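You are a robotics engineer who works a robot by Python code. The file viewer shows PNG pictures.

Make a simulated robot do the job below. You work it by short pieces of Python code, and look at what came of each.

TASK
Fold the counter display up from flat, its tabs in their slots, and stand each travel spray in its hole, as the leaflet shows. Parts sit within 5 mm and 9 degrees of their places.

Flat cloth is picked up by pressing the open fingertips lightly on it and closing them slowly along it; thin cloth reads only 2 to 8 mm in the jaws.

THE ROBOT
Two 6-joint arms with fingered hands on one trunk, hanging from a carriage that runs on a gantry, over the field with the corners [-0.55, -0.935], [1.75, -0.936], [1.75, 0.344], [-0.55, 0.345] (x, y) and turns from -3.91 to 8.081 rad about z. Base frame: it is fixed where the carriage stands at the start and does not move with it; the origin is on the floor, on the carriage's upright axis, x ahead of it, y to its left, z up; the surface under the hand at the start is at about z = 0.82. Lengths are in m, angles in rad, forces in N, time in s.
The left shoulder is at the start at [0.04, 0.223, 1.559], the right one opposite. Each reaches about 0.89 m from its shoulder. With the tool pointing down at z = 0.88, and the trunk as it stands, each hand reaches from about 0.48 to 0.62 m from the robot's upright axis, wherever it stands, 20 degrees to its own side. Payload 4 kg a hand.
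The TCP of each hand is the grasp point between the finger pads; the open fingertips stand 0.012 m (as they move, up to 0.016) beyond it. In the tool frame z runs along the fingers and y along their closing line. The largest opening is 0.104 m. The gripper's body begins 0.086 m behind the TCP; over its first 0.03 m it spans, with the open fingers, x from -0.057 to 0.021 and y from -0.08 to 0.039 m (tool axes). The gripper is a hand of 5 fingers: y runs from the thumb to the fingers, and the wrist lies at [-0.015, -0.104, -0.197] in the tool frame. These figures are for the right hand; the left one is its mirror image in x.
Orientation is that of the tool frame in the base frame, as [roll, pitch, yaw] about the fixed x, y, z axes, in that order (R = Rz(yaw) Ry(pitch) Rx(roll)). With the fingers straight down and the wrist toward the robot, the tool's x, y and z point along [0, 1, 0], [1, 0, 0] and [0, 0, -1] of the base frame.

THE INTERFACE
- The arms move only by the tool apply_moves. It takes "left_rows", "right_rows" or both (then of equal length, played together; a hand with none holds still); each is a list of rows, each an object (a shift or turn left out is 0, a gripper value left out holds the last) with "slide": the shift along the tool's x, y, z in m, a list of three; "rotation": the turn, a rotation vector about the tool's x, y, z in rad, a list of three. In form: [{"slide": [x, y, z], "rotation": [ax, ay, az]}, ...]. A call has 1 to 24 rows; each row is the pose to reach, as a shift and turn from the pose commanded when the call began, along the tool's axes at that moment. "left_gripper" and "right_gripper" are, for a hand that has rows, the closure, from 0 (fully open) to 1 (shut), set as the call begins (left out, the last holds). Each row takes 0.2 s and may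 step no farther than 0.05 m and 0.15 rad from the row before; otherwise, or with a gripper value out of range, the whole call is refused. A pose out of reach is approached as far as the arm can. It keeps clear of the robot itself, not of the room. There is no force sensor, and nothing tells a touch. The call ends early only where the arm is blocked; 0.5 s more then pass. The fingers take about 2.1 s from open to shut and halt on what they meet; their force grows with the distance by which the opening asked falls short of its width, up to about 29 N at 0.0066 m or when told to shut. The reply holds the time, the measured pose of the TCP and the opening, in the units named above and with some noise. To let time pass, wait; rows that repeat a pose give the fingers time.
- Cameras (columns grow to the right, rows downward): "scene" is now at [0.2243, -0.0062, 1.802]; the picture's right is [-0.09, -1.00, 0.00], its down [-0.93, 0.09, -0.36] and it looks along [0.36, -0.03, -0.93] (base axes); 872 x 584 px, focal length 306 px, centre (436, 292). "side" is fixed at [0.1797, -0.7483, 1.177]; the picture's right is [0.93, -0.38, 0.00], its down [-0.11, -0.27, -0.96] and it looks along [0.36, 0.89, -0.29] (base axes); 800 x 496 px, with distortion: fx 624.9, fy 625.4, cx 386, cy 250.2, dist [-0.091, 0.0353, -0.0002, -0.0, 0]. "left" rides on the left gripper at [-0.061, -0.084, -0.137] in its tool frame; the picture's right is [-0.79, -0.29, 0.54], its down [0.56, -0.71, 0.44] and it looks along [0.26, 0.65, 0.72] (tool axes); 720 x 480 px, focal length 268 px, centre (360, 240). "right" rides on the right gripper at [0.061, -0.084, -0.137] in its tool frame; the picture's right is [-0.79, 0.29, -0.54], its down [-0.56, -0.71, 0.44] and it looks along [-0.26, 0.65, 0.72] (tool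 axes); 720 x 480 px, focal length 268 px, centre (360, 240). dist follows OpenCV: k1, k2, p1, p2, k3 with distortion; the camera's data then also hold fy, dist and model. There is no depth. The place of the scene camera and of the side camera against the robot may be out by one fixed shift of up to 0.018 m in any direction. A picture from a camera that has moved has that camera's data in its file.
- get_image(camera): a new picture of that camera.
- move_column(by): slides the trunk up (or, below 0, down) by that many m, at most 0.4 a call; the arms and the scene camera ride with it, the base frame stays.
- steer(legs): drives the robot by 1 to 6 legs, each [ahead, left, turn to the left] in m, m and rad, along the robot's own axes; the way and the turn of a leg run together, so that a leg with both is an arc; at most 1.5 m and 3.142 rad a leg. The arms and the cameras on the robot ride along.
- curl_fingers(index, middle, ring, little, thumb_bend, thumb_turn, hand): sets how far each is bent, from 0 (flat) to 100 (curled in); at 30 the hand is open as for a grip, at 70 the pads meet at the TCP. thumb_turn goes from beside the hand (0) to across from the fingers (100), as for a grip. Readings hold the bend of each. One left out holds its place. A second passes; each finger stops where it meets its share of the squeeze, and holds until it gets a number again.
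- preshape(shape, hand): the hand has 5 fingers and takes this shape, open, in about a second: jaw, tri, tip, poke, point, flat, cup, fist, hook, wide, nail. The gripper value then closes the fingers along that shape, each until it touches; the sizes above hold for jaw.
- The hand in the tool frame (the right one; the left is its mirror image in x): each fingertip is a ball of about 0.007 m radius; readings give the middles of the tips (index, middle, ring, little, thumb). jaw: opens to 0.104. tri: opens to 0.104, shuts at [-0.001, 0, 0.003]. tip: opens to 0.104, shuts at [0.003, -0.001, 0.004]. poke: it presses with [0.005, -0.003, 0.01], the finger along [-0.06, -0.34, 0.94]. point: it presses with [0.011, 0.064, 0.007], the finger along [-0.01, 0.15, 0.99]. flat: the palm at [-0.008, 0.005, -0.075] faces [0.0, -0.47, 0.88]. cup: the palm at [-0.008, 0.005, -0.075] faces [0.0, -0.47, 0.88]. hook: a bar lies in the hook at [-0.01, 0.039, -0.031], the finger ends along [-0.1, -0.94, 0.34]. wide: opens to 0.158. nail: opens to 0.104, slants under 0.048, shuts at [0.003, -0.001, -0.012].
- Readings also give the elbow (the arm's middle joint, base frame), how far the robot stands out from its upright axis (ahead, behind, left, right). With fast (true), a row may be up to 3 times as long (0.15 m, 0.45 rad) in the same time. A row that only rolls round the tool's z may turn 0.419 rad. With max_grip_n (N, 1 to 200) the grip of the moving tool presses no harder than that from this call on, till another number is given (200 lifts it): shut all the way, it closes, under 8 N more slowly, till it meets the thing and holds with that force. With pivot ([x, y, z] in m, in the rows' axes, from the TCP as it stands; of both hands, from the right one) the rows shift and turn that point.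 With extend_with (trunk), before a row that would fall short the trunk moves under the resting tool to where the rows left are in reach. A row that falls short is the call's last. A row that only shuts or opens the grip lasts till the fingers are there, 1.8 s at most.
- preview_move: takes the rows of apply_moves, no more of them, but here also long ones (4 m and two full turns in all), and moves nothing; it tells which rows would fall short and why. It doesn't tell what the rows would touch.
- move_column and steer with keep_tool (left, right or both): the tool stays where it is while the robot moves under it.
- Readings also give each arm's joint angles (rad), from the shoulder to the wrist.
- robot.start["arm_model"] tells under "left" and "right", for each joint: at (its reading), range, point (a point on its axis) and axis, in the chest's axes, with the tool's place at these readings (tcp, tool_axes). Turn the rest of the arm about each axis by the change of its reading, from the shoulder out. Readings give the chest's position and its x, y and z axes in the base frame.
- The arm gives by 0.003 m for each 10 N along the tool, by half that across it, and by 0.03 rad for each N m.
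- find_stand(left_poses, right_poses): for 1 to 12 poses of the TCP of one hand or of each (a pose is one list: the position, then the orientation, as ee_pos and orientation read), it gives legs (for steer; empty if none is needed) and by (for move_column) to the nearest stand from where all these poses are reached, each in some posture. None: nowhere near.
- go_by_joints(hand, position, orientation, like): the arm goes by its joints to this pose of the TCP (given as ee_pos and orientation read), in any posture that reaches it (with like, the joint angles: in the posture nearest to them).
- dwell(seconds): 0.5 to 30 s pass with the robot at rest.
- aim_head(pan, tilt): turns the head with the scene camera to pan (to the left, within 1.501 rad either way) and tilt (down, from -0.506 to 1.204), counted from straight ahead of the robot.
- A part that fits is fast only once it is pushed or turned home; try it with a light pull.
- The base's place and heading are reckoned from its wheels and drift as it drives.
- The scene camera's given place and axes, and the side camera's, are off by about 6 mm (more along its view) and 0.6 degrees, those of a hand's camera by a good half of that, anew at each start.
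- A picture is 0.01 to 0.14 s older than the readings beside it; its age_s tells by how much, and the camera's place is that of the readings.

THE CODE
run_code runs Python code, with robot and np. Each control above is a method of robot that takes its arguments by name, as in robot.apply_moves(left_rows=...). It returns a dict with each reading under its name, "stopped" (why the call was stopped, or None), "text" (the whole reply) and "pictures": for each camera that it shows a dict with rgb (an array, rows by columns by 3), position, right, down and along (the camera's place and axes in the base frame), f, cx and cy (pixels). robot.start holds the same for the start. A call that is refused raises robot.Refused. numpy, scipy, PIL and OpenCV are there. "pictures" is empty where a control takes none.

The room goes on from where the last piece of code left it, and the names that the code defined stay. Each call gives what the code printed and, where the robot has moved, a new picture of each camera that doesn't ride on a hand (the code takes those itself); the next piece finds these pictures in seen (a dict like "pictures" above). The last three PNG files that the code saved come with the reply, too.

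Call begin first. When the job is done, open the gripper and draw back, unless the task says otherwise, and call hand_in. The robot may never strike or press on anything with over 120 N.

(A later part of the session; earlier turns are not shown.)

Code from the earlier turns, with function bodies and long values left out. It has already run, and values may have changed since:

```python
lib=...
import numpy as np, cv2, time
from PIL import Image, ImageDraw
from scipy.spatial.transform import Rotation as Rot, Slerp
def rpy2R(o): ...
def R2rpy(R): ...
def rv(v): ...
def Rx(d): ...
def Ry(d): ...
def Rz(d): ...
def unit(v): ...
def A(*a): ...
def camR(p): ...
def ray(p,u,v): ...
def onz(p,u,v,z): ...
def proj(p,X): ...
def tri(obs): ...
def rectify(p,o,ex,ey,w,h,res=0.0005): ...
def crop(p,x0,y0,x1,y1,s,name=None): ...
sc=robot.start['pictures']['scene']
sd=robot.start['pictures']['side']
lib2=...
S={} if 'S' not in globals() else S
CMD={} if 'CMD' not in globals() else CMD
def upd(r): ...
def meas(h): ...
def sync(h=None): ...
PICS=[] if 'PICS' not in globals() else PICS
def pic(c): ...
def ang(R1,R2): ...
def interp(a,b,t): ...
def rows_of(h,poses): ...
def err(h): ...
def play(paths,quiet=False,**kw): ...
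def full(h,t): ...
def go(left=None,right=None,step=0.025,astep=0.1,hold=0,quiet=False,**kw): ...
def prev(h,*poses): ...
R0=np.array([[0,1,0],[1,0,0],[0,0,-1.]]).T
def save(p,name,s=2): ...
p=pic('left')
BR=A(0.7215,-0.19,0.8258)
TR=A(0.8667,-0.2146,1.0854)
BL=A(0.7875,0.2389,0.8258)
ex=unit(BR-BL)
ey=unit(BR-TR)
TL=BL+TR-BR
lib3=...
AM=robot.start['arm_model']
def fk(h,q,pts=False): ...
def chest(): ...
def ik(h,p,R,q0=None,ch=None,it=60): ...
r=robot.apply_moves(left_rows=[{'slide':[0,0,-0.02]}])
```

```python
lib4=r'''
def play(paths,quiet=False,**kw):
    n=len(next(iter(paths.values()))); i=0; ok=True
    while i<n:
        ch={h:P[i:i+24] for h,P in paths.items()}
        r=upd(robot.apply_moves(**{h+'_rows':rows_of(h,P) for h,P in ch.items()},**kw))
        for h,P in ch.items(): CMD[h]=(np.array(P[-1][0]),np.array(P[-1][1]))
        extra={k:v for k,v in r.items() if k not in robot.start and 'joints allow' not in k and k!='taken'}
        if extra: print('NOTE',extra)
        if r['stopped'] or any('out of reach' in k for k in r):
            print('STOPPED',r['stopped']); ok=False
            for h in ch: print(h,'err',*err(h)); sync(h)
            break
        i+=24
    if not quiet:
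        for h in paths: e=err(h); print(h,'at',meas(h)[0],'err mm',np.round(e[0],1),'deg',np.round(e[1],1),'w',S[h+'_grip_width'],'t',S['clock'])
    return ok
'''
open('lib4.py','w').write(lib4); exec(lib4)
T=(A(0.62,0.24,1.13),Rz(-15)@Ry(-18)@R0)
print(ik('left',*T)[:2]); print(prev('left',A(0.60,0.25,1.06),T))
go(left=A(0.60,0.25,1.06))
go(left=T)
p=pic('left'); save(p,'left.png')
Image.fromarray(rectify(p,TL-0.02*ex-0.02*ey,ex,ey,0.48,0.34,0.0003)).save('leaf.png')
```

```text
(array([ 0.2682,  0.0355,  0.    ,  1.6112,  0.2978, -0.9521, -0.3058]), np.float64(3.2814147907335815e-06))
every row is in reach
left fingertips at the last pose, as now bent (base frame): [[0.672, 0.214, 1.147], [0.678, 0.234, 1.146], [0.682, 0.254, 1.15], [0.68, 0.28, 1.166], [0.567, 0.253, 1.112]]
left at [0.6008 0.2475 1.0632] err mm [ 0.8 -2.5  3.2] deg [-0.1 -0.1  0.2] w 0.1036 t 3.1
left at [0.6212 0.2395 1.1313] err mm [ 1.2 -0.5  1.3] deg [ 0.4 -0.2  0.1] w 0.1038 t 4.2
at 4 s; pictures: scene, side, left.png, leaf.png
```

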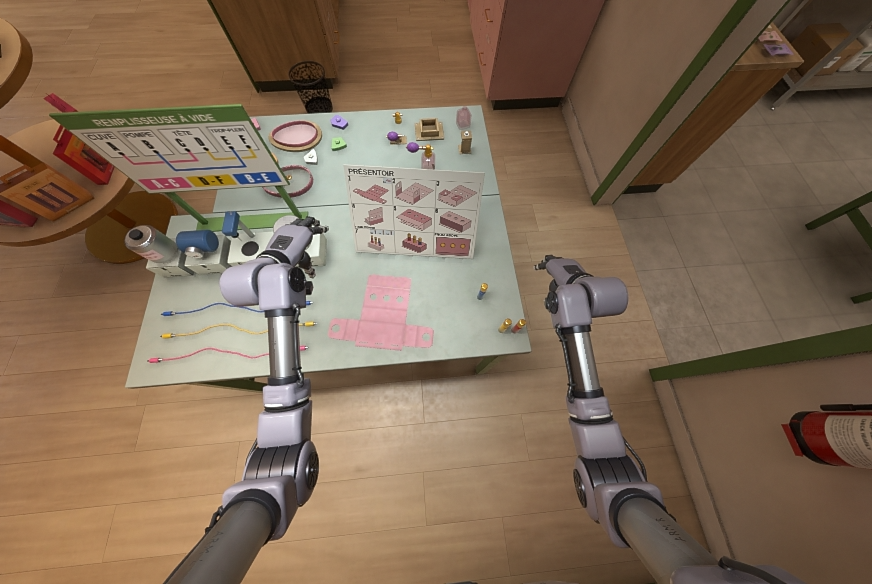

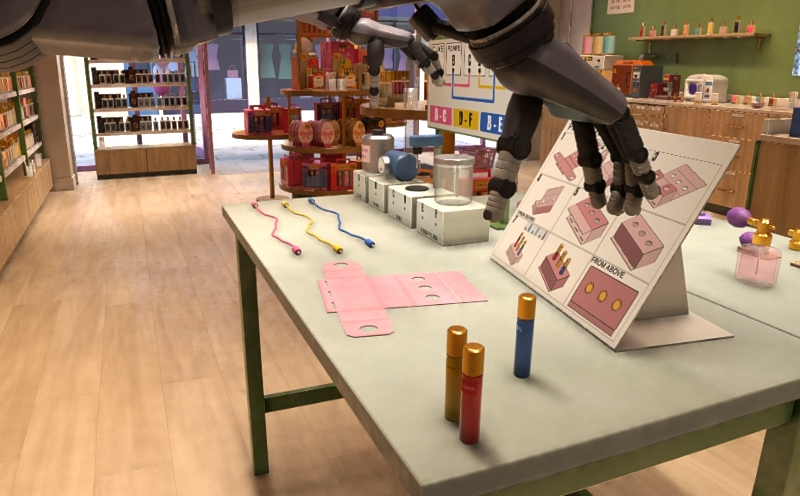

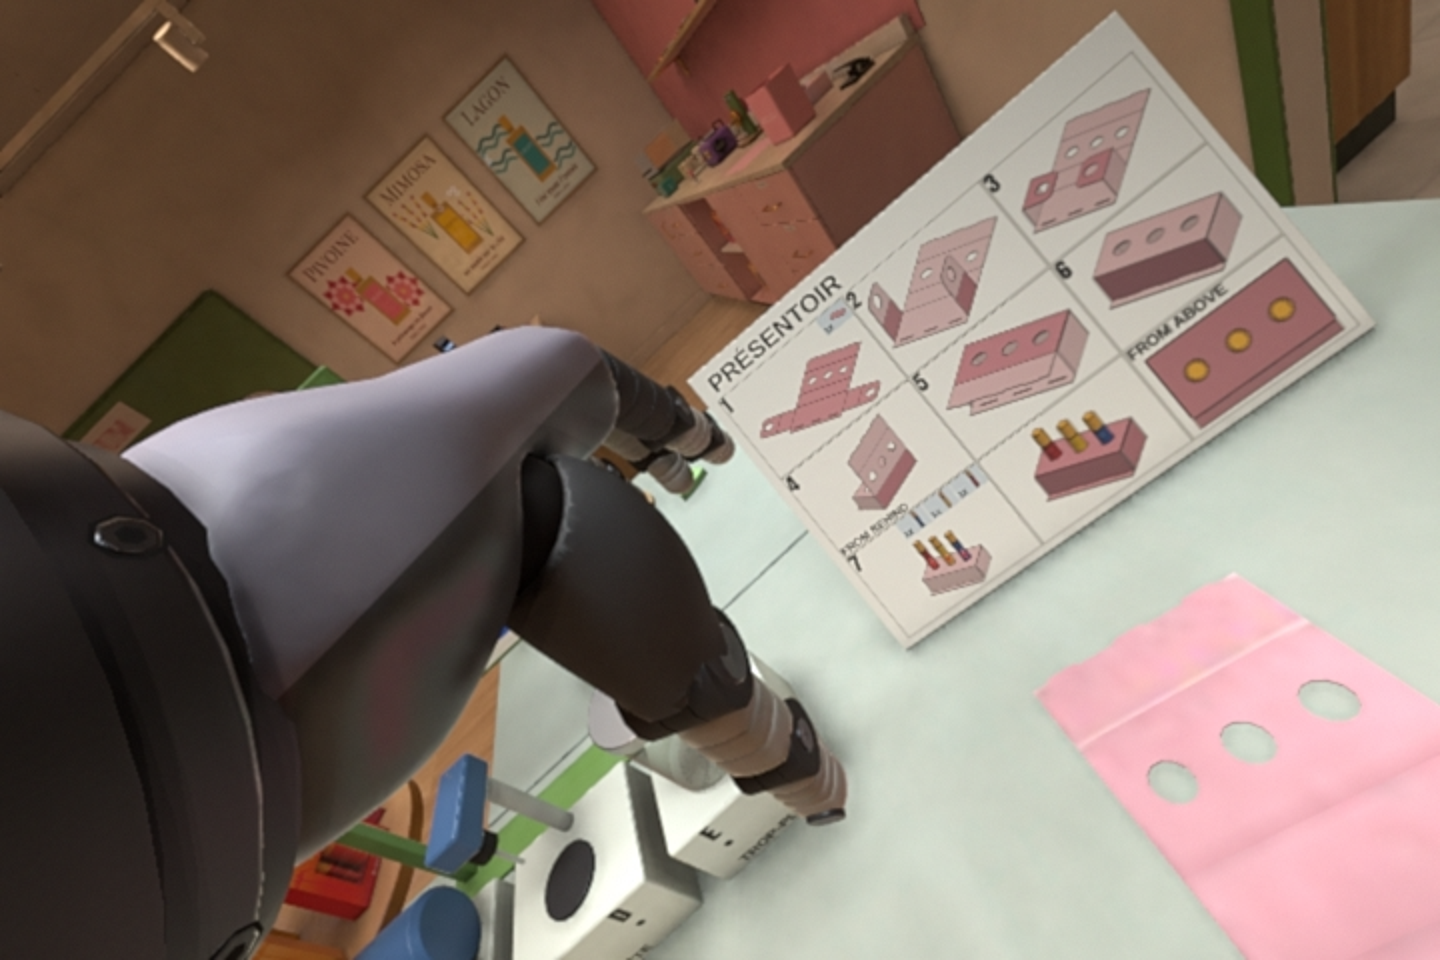

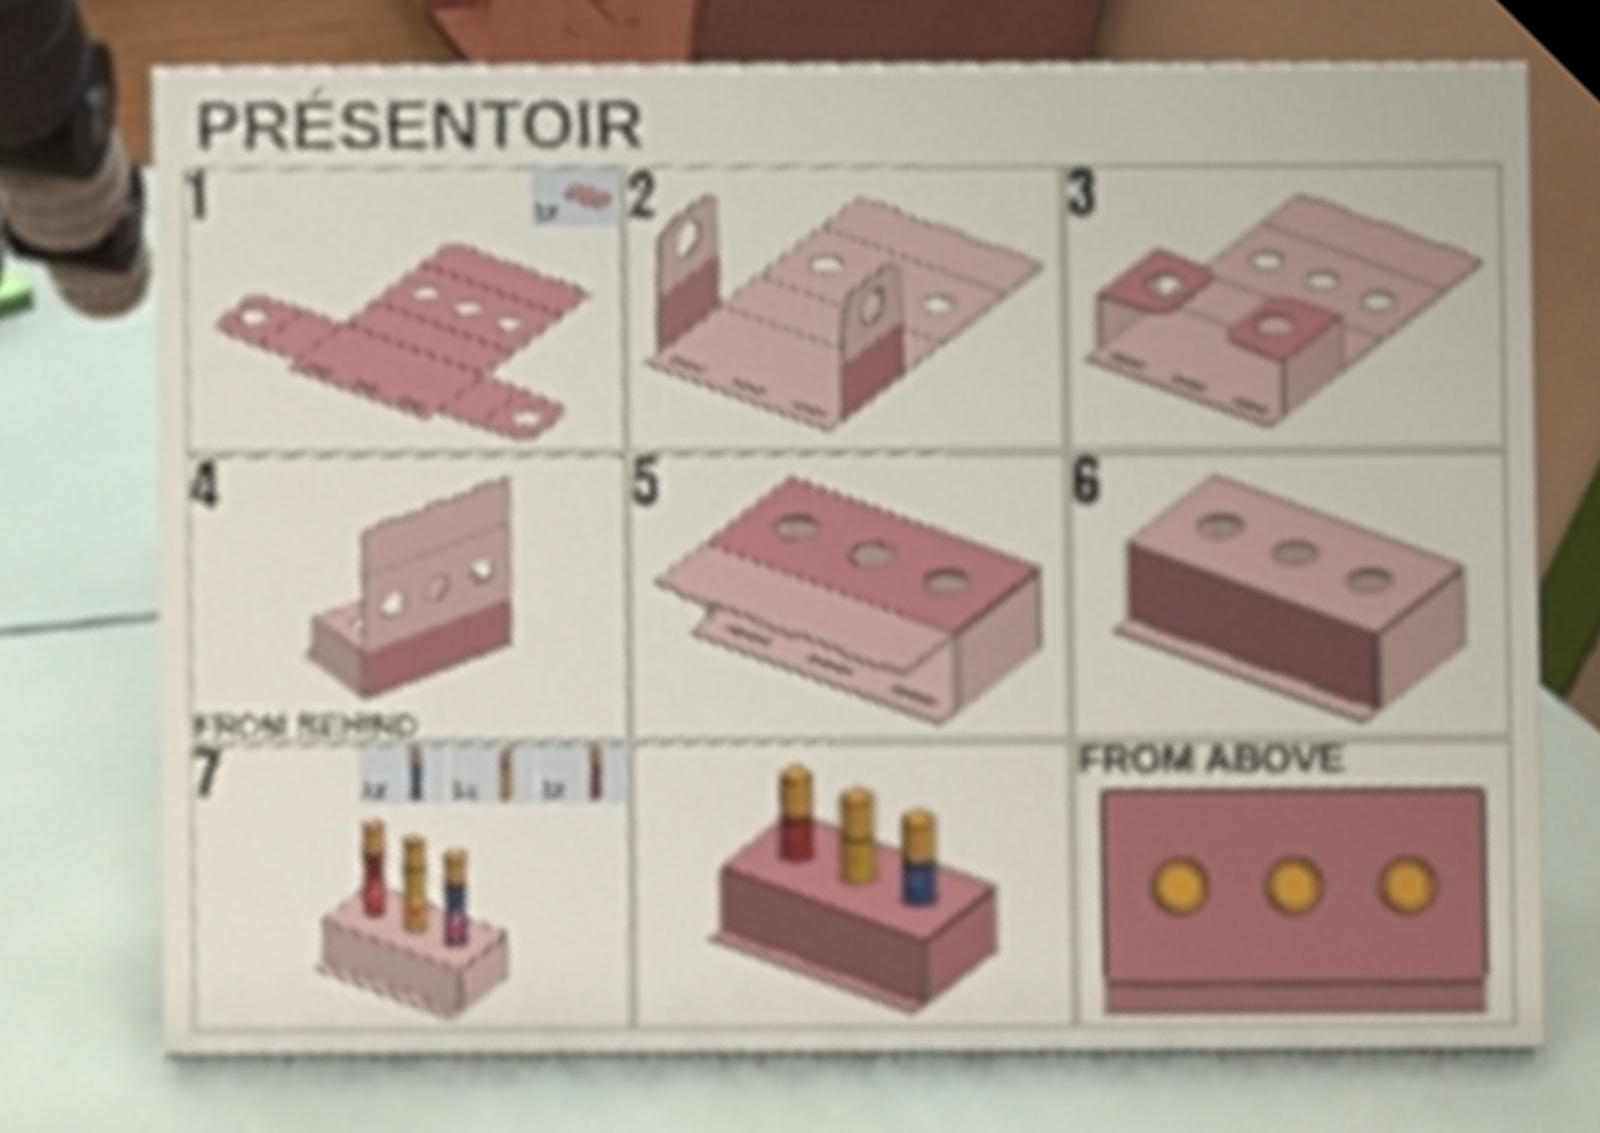

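```python
TLf=(A(0.52,0.30,1.0),Rz(-15)@R0); TRt=(A(0.54,-0.07,1.0),Rz(30)@R0)
print(ik('left',*TLf)[:2],ik('right',*TRt)[:2]); print(prev('left',TLf)); print(prev('right',TRt))
```

```text
(array([ 0.1267,  0.1442,  0.    ,  1.4884,  0.3381, -0.997 , -0.3273]), np.float64(5.415876250199336e-06)) (array([ 0.2362, -0.3305,  0.    ,  1.3057, -0.0082, -0.98  , -0.5365]), np.float64(1.2157043797490693e-05))
every row is in reach
left fingertips at the last pose, as now bent (base frame): [[0.574, 0.273, 0.999], [0.58, 0.293, 0.998], [0.586, 0.314, 1.002], [0.588, 0.338, 1.02], [0.464, 0.314, 1.0]]
right hand would fall short: row 1 (row 1: the arm would meet the robot's body; short by 0.088 m and 0.175 rad; another posture of the arm reaches the last pose; with extend_with the robot looks for a place from which the rows are in reach)
right fingertips at the last pose, as now bent (base frame): [[0.585, -0.032, 0.997], [0.597, -0.05, 0.996], [0.607, -0.068, 1.0], [0.616, -0.091, 1.018], [0.489, -0.1, 0.998]]
at 4 s; pictures: scene, side
```

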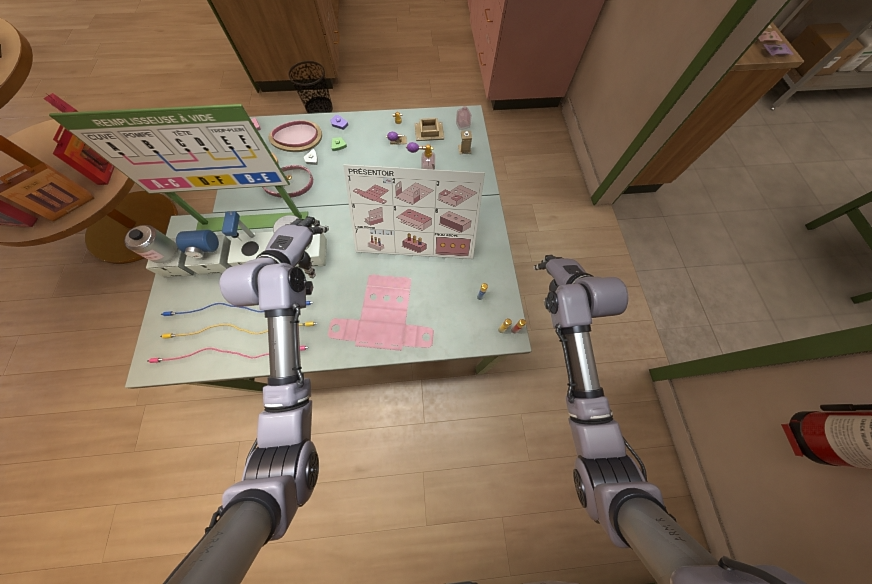

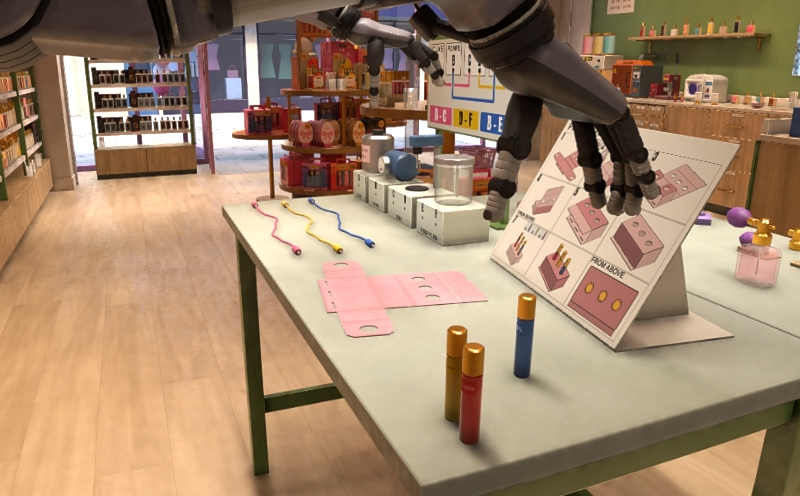

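```python
go(left=(A(0.50,0.22,1.08),Rz(-25)@R0))
r=upd(robot.steer(legs=[[0,0.14,0]])); print(r['text']); sync()
TLf=(A(0.50,0.30,1.0),Rz(-25)@R0); TRt=(A(0.50,-0.02,1.0),Rz(25)@R0)
print(ik('left',*TLf)[:2],ik('right',*TRt)[:2]); print(prev('left',TLf)); print(prev('right',TRt))
```

```text
left at [0.5025 0.2173 1.0796] err mm [ 2.5 -2.7 -0.4] deg [-0.3 -0.5  0. ] w 0.1038 t 5.9
clock: 7.4
left_ee_pos: [0.5022, 0.3597, 1.0816]
left_orientation: [3.134, -0.002, 1.136]
left_grip_width: 0.1038
left_shape: jaw
left_bend: [30.0, 30.0, 30.0, 30.0, 30.0, 98.0]
left_fingertips: [[-0.0114, 0.0587, 0.0031], [0.0107, 0.0589, 0.0035], [0.0304, 0.0593, 0.0002], [0.0547, 0.0546, -0.0178], [0.0, -0.0588, 0.0024]]
left_joint angles: [0.106, -0.021, 0.0, 1.798, 0.251, -1.309, -0.431]
left_elbow: [0.1033, 0.3562, 1.2201]
right_ee_pos: [0.5074, -0.189, 1.0582]
right_orientation: [-3.141, 0.001, 1.573]
right_grip_width: 0.1037
right_shape: jaw
right_bend: [30.0, 30.0, 30.0, 30.0, 30.0, 98.0]
right_fingertips: [[0.0104, 0.0582, 0.0032], [-0.0101, 0.0591, 0.0036], [-0.0308, 0.0589, 0.0003], [-0.055, 0.0549, -0.0176], [-0.0006, -0.0589, 0.0021]]
right_joint angles: [0.065, 0.185, 0.0, 1.705, 0.171, -1.121, 0.026]
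right_elbow: [0.0939, -0.1448, 1.223]
trunk travel left (down, up): [-0.732, 0.068]
robot x, y, heading: [-0.0029, 0.1404, -0.0]
stands out: [0.586, 0.094, 0.322, 0.394]
chest position: [-0.0011, 0.1402, 1.5583]
chest axes: [[1.0, 0.0014, 0.0], [-0.0014, 1.0, 0.0002], [0.0, -0.0002, 1.0]]
head pan, tilt: [-0.094, 1.201]
(array([ 0.0922, -0.1738,  0.    ,  1.5478,  0.121 , -1.0594, -0.5015]), np.float64(1.7045557576552008e-06)) (array([ 0.0903, -0.1695,  0.    ,  1.5512,  0.1231, -1.06  , -0.4985]), np.float64(0.00019019024630399892))
every row is in reach
left fingertips at the last pose, as now bent (base frame): [[0.549, 0.265, 0.996], [0.558, 0.284, 0.995], [0.567, 0.303, 0.999], [0.574, 0.326, 1.017], [0.447, 0.324, 0.997]]
every row is in reach
right fingertips at the last pose, as now bent (base frame): [[0.548, 0.013, 0.997], [0.557, -0.006, 0.996], [0.566, -0.025, 1.0], [0.573, -0.048, 1.018], [0.446, -0.046, 0.998]]
at 7 s; pictures: scene, side
```

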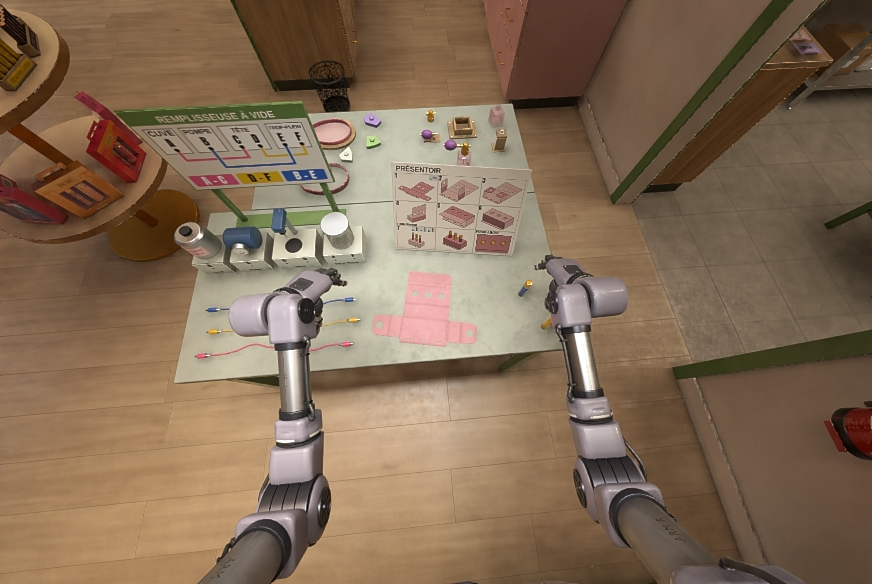

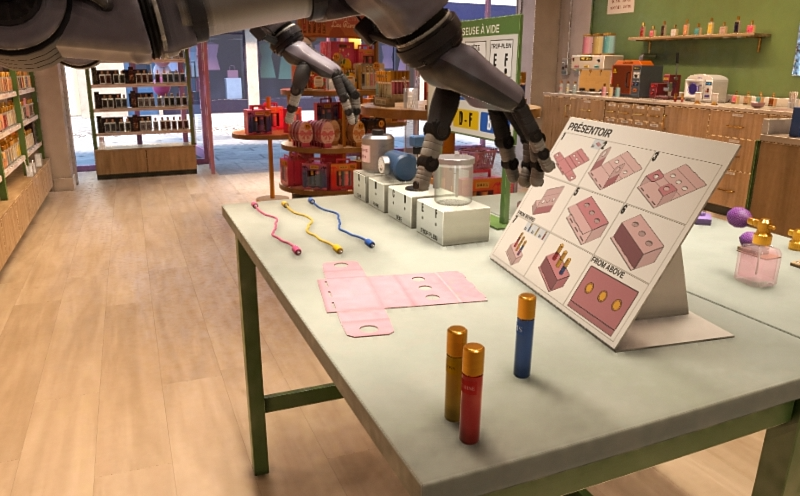

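```python
TLf=(A(0.44,0.33,0.98),Rz(-25)@Ry(15)@R0); TRt=(A(0.44,-0.04,0.98),Rz(25)@Ry(15)@R0)
print(ik('left',*TLf)[:2],ik('right',*TRt)[:2]); print(prev('left',TLf)); print(prev('right',TRt))
go(right=(A(0.47,-0.06,1.04),Rz(25)@R0))
go(left=TLf,right=TRt,hold=2)
pl=pic('left'); pr=pic('right'); save(pl,'left.png'); save(pr,'right.png')
def top(p,z=0.82,x1=0.74,y1=0.36,w=0.44,h=0.38,res=0.0004): return rectify(p,A(x1,y1,z),A(0,-1,0),A(-1,0,0),w,h,res)
Image.fromarray(np.hstack([top(pl),top(pr)])).save('top.png')
```

```text
(array([ 0.0637, -0.1619,  0.    ,  1.56  ,  0.0046, -1.2766, -0.4563]), np.float64(3.303632573471295e-06)) (array([ 0.0627, -0.1838,  0.    ,  1.5567, -0.0187, -1.2717, -0.4534]), np.float64(8.955217901233278e-07))
every row is in reach
left fingertips at the last pose, as now bent (base frame): [[0.486, 0.296, 0.961], [0.496, 0.315, 0.96], [0.505, 0.333, 0.963], [0.516, 0.355, 0.982], [0.388, 0.354, 0.992]]
every row is in reach
right fingertips at the last pose, as now bent (base frame): [[0.485, -0.008, 0.962], [0.495, -0.027, 0.961], [0.504, -0.046, 0.965], [0.515, -0.067, 0.983], [0.388, -0.066, 0.993]]
right at [ 0.4685 -0.0621  1.0389] err mm [-1.5 -2.1 -1.1] deg [-0.2 -0.   0. ] w 0.1037 t 9.0
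left at [0.4386 0.3295 0.9769] err mm [-1.4 -0.5 -3.1] deg [-0.1 -0.   0.3] w 0.1038 t 10.7
right at [ 0.4394 -0.0424  0.9802] err mm [-0.6 -2.4  0.2] deg [ 0.1 -0.1 -0. ] w 0.1038 t 10.7
at 11 s; pictures: scene, side, left.png, right.png
```

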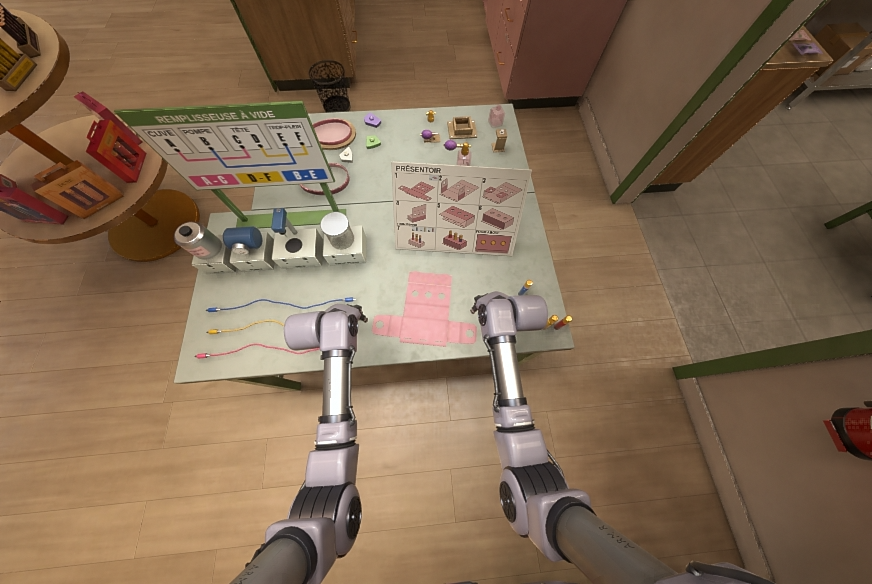

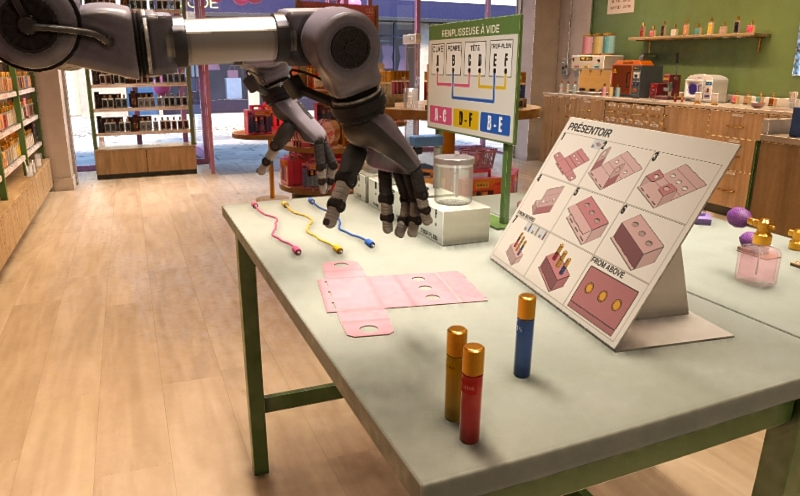

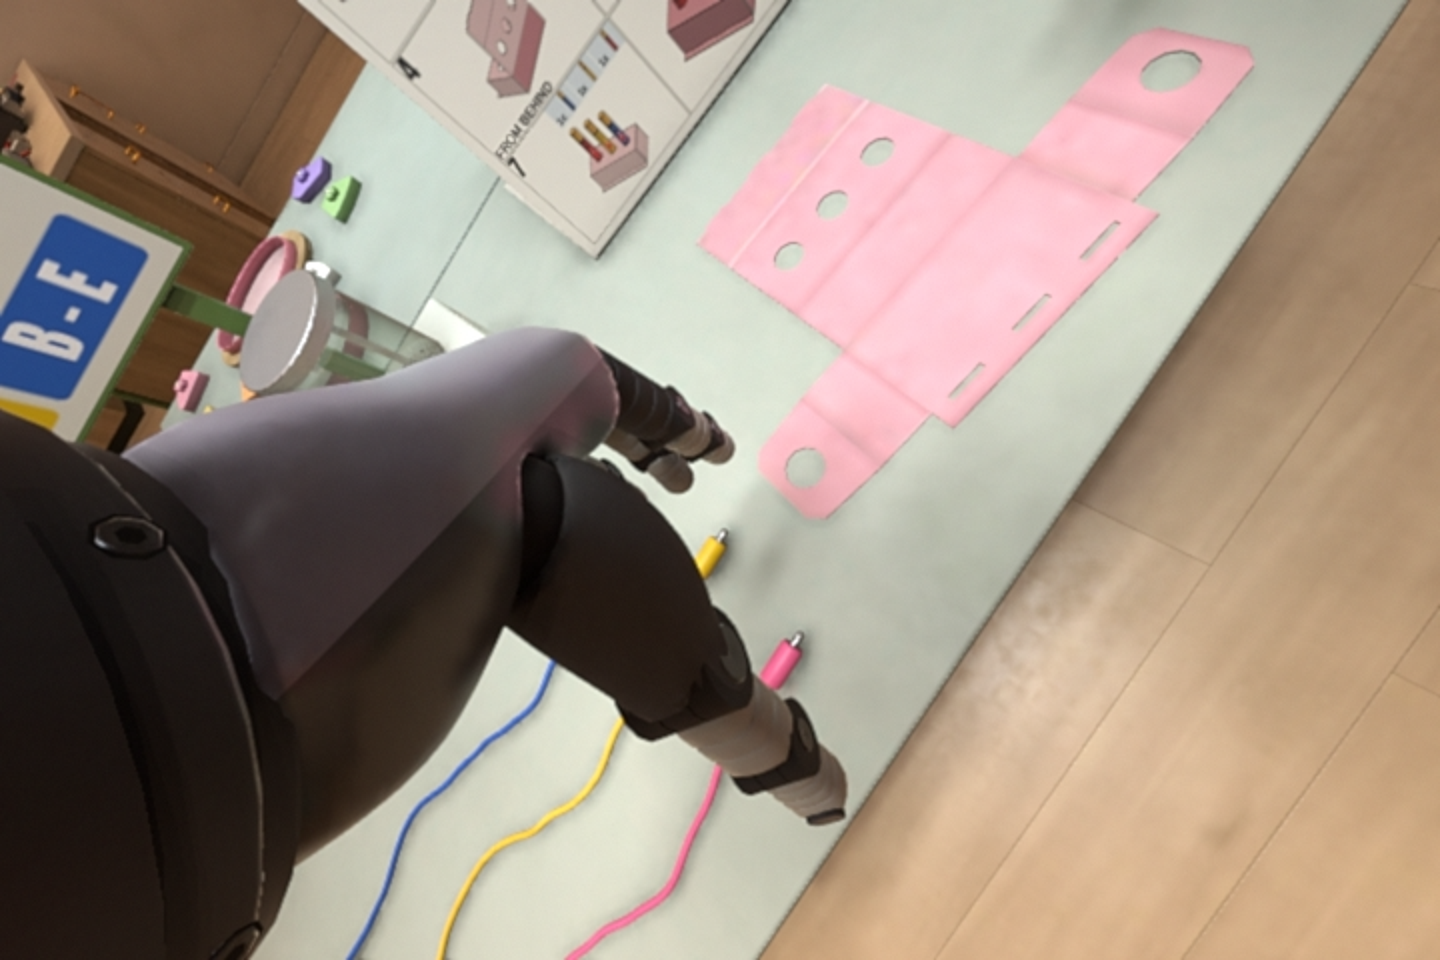

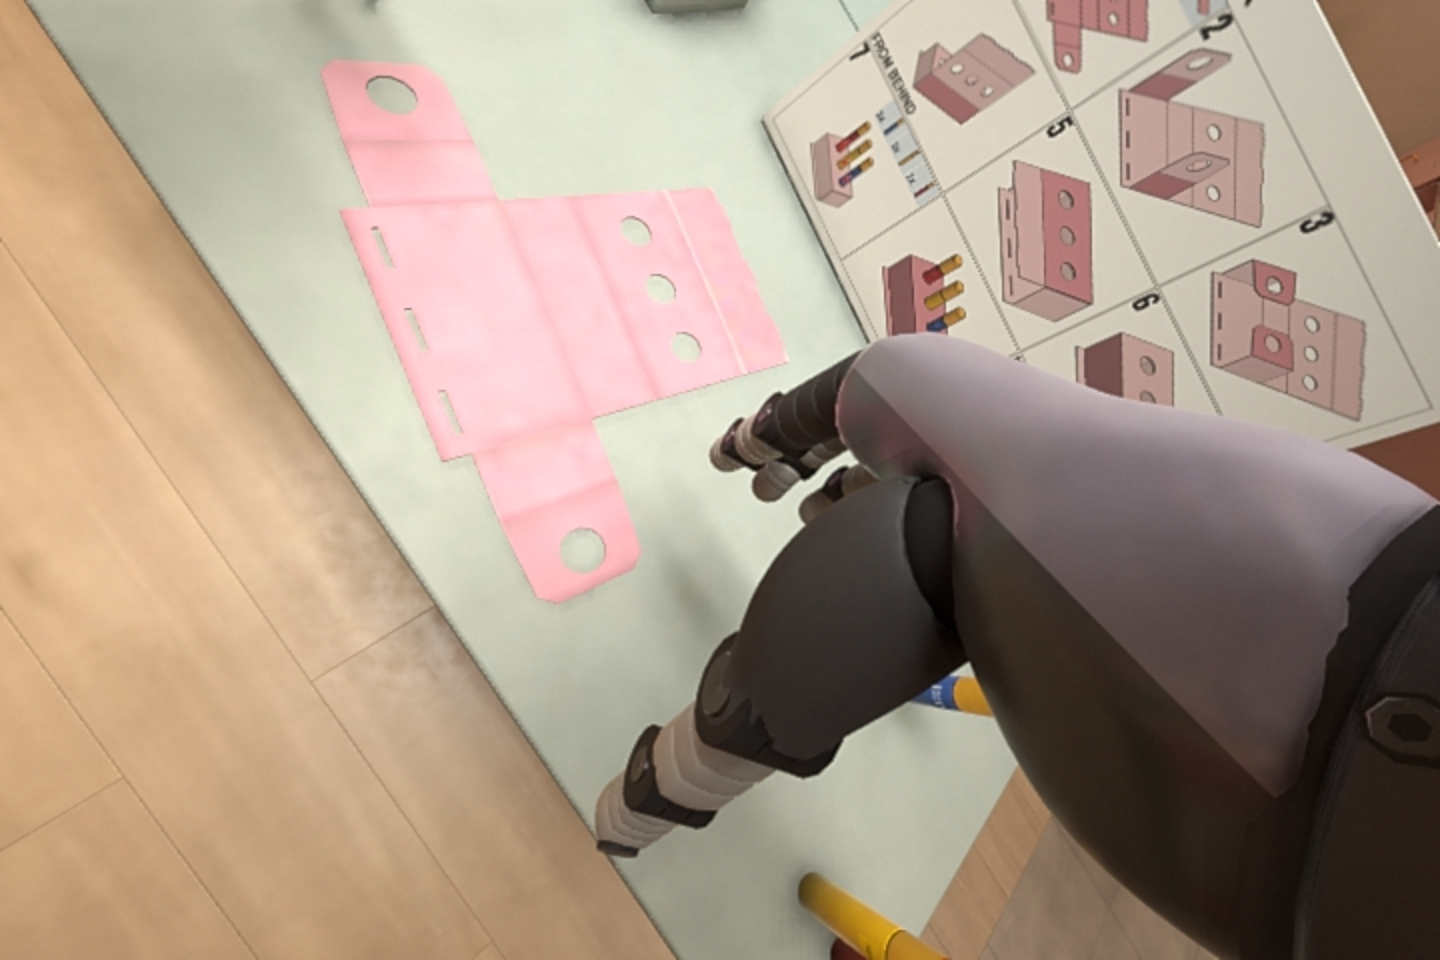

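View /workdir/runs/start0/top.png

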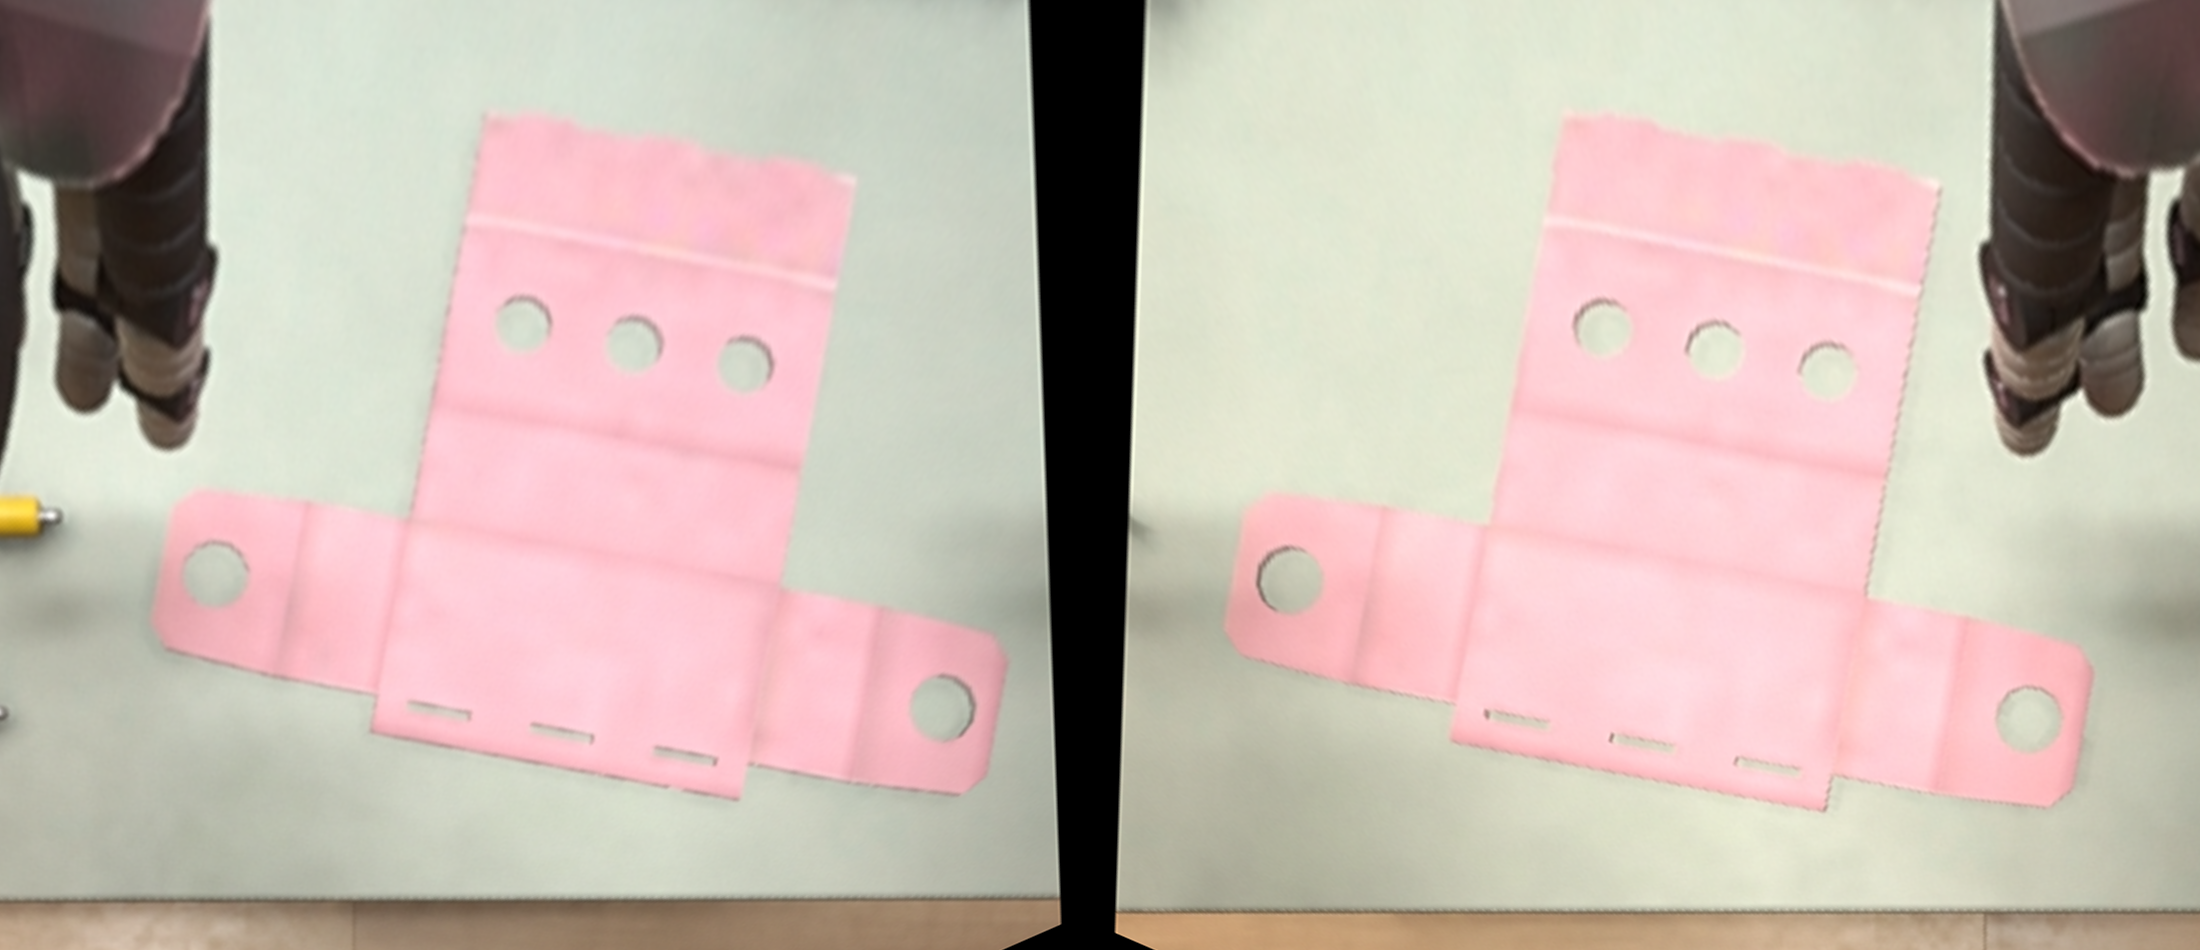

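```python
def tpx(p,u,v,x1=0.74,y1=0.36,res=0.0004,z=0.82): return (p,*proj(p,A(x1-v*res,y1-u*res,z))[0])
pairs={'baseFL':((371,732),(1451,742)),'baseFR':((739,800),(1825,811)),'baseBL':((411,520),(1490,525)),'baseBR':((781,586),(1867,597)),
'slotL':((439,711),(1517,718)),'slotM':((562,733),(1642,742)),'slotR':((685,755),(1768,766)),
'holeL':((523,323),(1603,328)),'holeM':((635,343),(1715,349)),'holeR':((746,364),(1827,370)),
'wHoleL':((216,573),(1290,579)),'wHoleR':((942,708),(2028,719)),
'farL':((486,114),(1566,117)),'farR':((856,177),(1941,183)),'c3L':((467,219),(1546,219)),'c3R':((835,286),(1919,290)),
'c2L':((434,406),(1513,408)),'c2R':((802,469),(1888,477)),
'wLf':((165,648),(1239,655)),'wLf2':((151,622),(1224,628)),'wLb':((198,489),(1271,492)),'wLb2':((173,507),(1246,509)),'wRf':((961,795),(2049,806)),'wRf2':((987,778),(2074,787)),'wRb':((993,634),(2079,646)),'wRb2':((1009,660),(2095,670)),
'wLcf':((274,677),(1353,684)),'wLcb':((308,502),(1386,506)),'wRcf':((854,780),(1939,791)),'wRcb':((884,607),(1969,617)),'wLrf':((377,694),(1455,703)),'wRrf':((748,763),(1833,774))}
P3={}
for k,(a,b) in pairs.items():
    X,e=tri([tpx(pl,*a),tpx(pr,b[0]-1100,b[1])]); P3[k]=X
o=(P3['baseBL']+P3['baseBR'])/2; v=unit((P3['baseBL']-P3['baseBR'])+(P3['baseFL']-P3['baseFR'])+(P3['c3L']-P3['c3R'])); th=np.arctan2(-v[0],v[1]); print(o,np.degrees(th),v)
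for k,X in P3.items(): print(k,X,np.round(Rz(np.degrees(th)).T@(X-o)*1000,1))
sd=pic('side'); crop(sd,300,240,510,350,7,'crop.png')
```

```text
[0.5139 0.1254 0.827 ] -9.968608725067861 [0.1731 0.9847 0.0192]
baseFL [0.4432 0.2139 0.8284] [-84.9  74.9   1.4]
baseFR [0.417  0.0687 0.8256] [-85.6 -72.6  -1.4]
baseBL [0.5266 0.1984 0.8287] [-0.1 74.1  1.7]
baseBR [0.5012 0.0524 0.8253] [  0.1 -74.1  -1.7]
slotL [0.4518 0.1877 0.8291] [-71.9  50.6   2.1]
slotM [0.4431 0.1395 0.8282] [-72.2   1.7   1.2]
slotR [0.4344 0.0908 0.8269] [-72.3 -47.8  -0.2]
holeL [0.6036 0.1547 0.8282] [83.3 44.4  1.2]
holeM [0.5957 0.1111 0.8281] [83.1  0.1  1. ]
holeR [0.5879 0.0675 0.8275] [ 82.9 -44.2   0.5]
wHoleL [0.5048 0.2743 0.831 ] [-34.7 145.1   3.9]
wHoleR [ 0.4532 -0.0111  0.8252] [ -36.1 -144.9   -1.8]
farL [0.6853 0.1691 0.8282] [161.3  72.7   1.2]
farR [0.6626 0.0231 0.8257] [164.2 -75.   -1.3]
c3L [0.6447 0.1765 0.8286] [120.   73.    1.5]
c3R [0.6197 0.0317 0.8263] [120.5 -74.   -0.8]
c2L [0.5715 0.1894 0.8286] [45.7 73.   1.6]
c2R [0.5478 0.0441 0.8253] [ 47.5 -74.2  -1.7]
wLf [0.4756 0.2939 0.831 ] [-66.8 159.4   4. ]
wLf2 [0.4857 0.2993 0.8314] [-57.8 166.4   4.4]
wLb [0.5376 0.2812 0.8312] [ -3.5 157.6   4.2]
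wLb2 [0.5309 0.2909 0.8311] [-11.8 165.9   4.1]
wRf [ 0.4191 -0.0194  0.8246] [ -68.3 -159.    -2.4]
wRf2 [ 0.4261 -0.0292  0.825 ] [ -59.7 -167.5   -2. ]
wRb [ 0.4822 -0.0312  0.8249] [  -4.  -159.7   -2.1]
wRb2 [ 0.4723 -0.0375  0.8251] [ -12.7 -167.7   -1.9]
wLcf [0.4651 0.2517 0.8289] [-69.9 115.9   1.9]
wLcb [0.5335 0.2385 0.8292] [ -0.2 114.8   2.2]
wRcf [0.4248 0.0239 0.8259] [ -70.2 -115.4   -1.1]
wRcb [0.493  0.0121 0.8256] [  -0.9 -115.2   -1.4]
wLrf [0.458  0.2118 0.8292] [-70.   75.4   2.2]
wRrf [0.4314 0.0655 0.826 ] [-70.8 -73.2  -1. ]
at 11 s; pictures: crop.png
```

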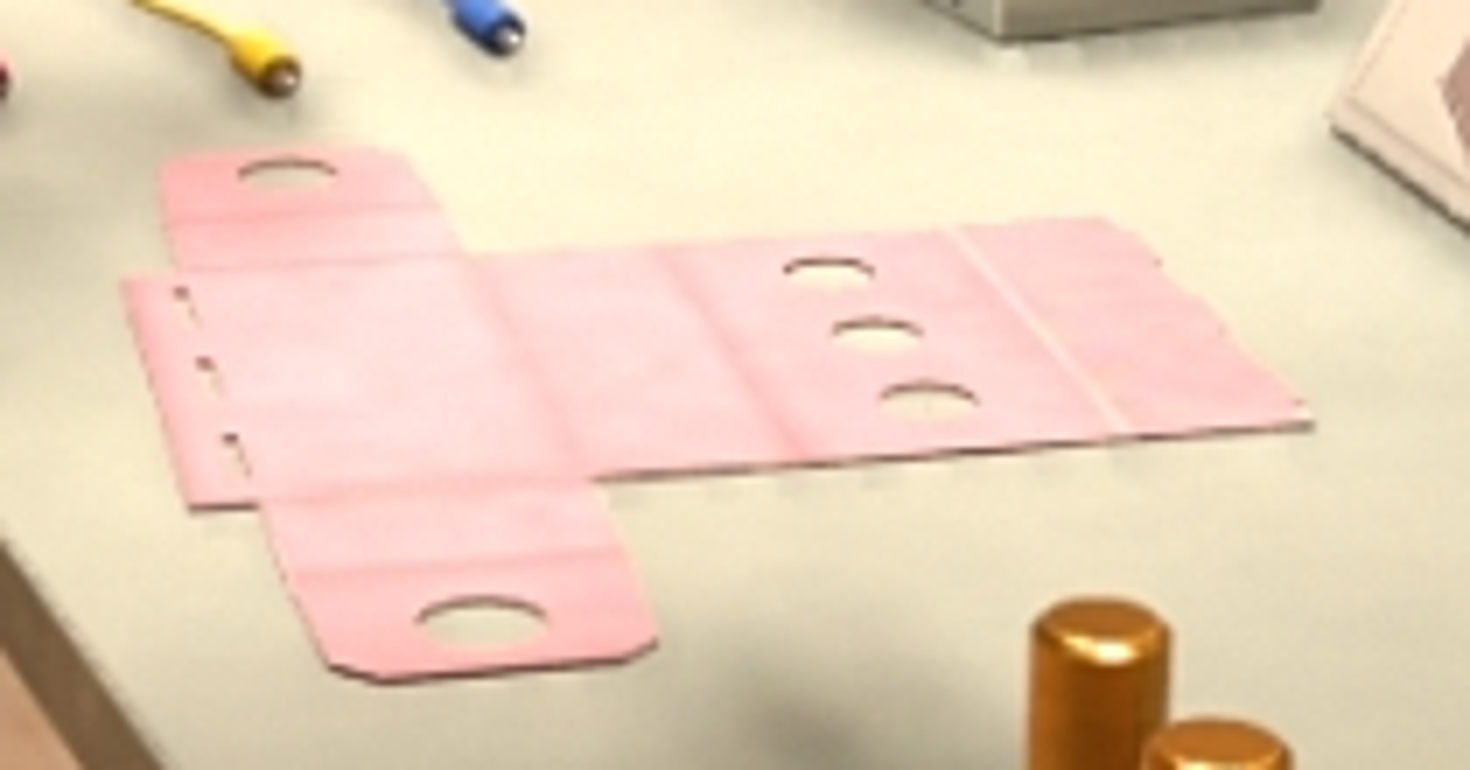

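```python
def show(h): print(h,S[h+'_shape'],S[h+'_bend'],S[h+'_grip_width'],np.round(np.array(S[h+'_fingertips'])*1000,1).tolist())
for sh in ['poke','point','nail']:
    upd(robot.preshape(shape=sh,hand='left')); show('left')
upd(robot.preshape(shape='nail',hand='right')); show('right')
for g in [0.4,0.55,0.7,0.85,1.0,0.6]:
    play({'left':[CMD['left']]*3,'right':[CMD['right']]*3},quiet=True,left_gripper=g,right_gripper=g); print(g); show('right')
p=pic('right'); crop(p,240,150,520,450,4,'right.png')
sd=pic('side'); crop(sd,230,50,470,260,5,'crop.png')
```

```text
left poke [71.0, 90.0, 91.0, 92.0, 100.0, 90.0] 0.0 [[-5.6, 0.2, 2.3], [10.1, -3.4, -42.0], [25.7, -7.2, -49.1], [41.9, -9.1, -55.0], [-14.5, 0.3, -35.6]]
left point [28.0, 96.0, 98.0, 96.0, 96.0, 85.0] 0.0 [[-11.1, 60.2, 1.9], [10.5, -7.2, -52.6], [26.2, -9.8, -59.2], [41.8, -11.3, -62.1], [-19.0, 32.3, -27.4]]
left nail [31.0, 93.0, 95.0, 97.0, 33.0, 97.0] 0.0987 [[-11.7, 57.4, 3.9], [10.4, -3.8, -47.8], [25.6, -7.7, -55.4], [42.0, -10.2, -62.4], [-0.9, -56.2, 3.1]]
right nail [32.0, 92.0, 92.0, 93.0, 30.0, 98.0] 0.0993 [[11.1, 56.7, 2.5], [-9.9, -3.1, -45.3], [-25.6, -7.2, -50.3], [-41.4, -10.1, -55.9], [-0.6, -58.9, 2.1]]
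0.4
right nail [50.0, 93.0, 95.0, 96.0, 38.0, 100.0] 0.0619 [[9.3, 37.6, -2.3], [-9.4, -3.9, -47.1], [-26.3, -7.3, -54.8], [-42.2, -10.1, -62.5], [0.4, -39.3, -3.3]]
0.55
right nail [61.0, 93.0, 95.0, 96.0, 39.0, 100.0] 0.0474 [[8.2, 28.7, -12.0], [-8.9, -2.8, -47.0], [-26.6, -7.4, -56.6], [-42.2, -10.1, -62.5], [1.8, -30.9, -13.1]]
0.7
right nail [70.0, 93.0, 95.0, 96.0, 50.0, 100.0] 0.0323 [[8.3, 22.2, -12.9], [-10.0, -3.9, -47.1], [-26.1, -6.0, -55.1], [-42.2, -10.1, -62.5], [0.6, -23.6, -13.1]]
0.85
right nail [73.0, 93.0, 95.0, 96.0, 50.0, 100.0] 0.0149 [[6.8, 14.1, -11.7], [-10.0, -3.9, -47.1], [-26.1, -6.0, -55.1], [-41.7, -9.7, -61.2], [0.8, -15.9, -13.0]]
1.0
right nail [80.0, 96.0, 98.0, 99.0, 91.0, 100.0] 0.0002 [[5.1, -5.6, -16.8], [-9.9, -2.7, -52.4], [-25.6, -7.0, -59.0], [-42.7, -9.7, -65.7], [-3.1, 3.2, -17.9]]
0.6
right nail [64.0, 93.0, 95.0, 96.0, 43.0, 100.0] 0.0399 [[7.5, 27.1, -11.6], [-9.6, -3.8, -46.9], [-26.4, -7.3, -56.2], [-42.2, -10.3, -62.0], [1.0, -27.7, -13.3]]
at 26 s; pictures: scene, side, right.png, crop.png
```

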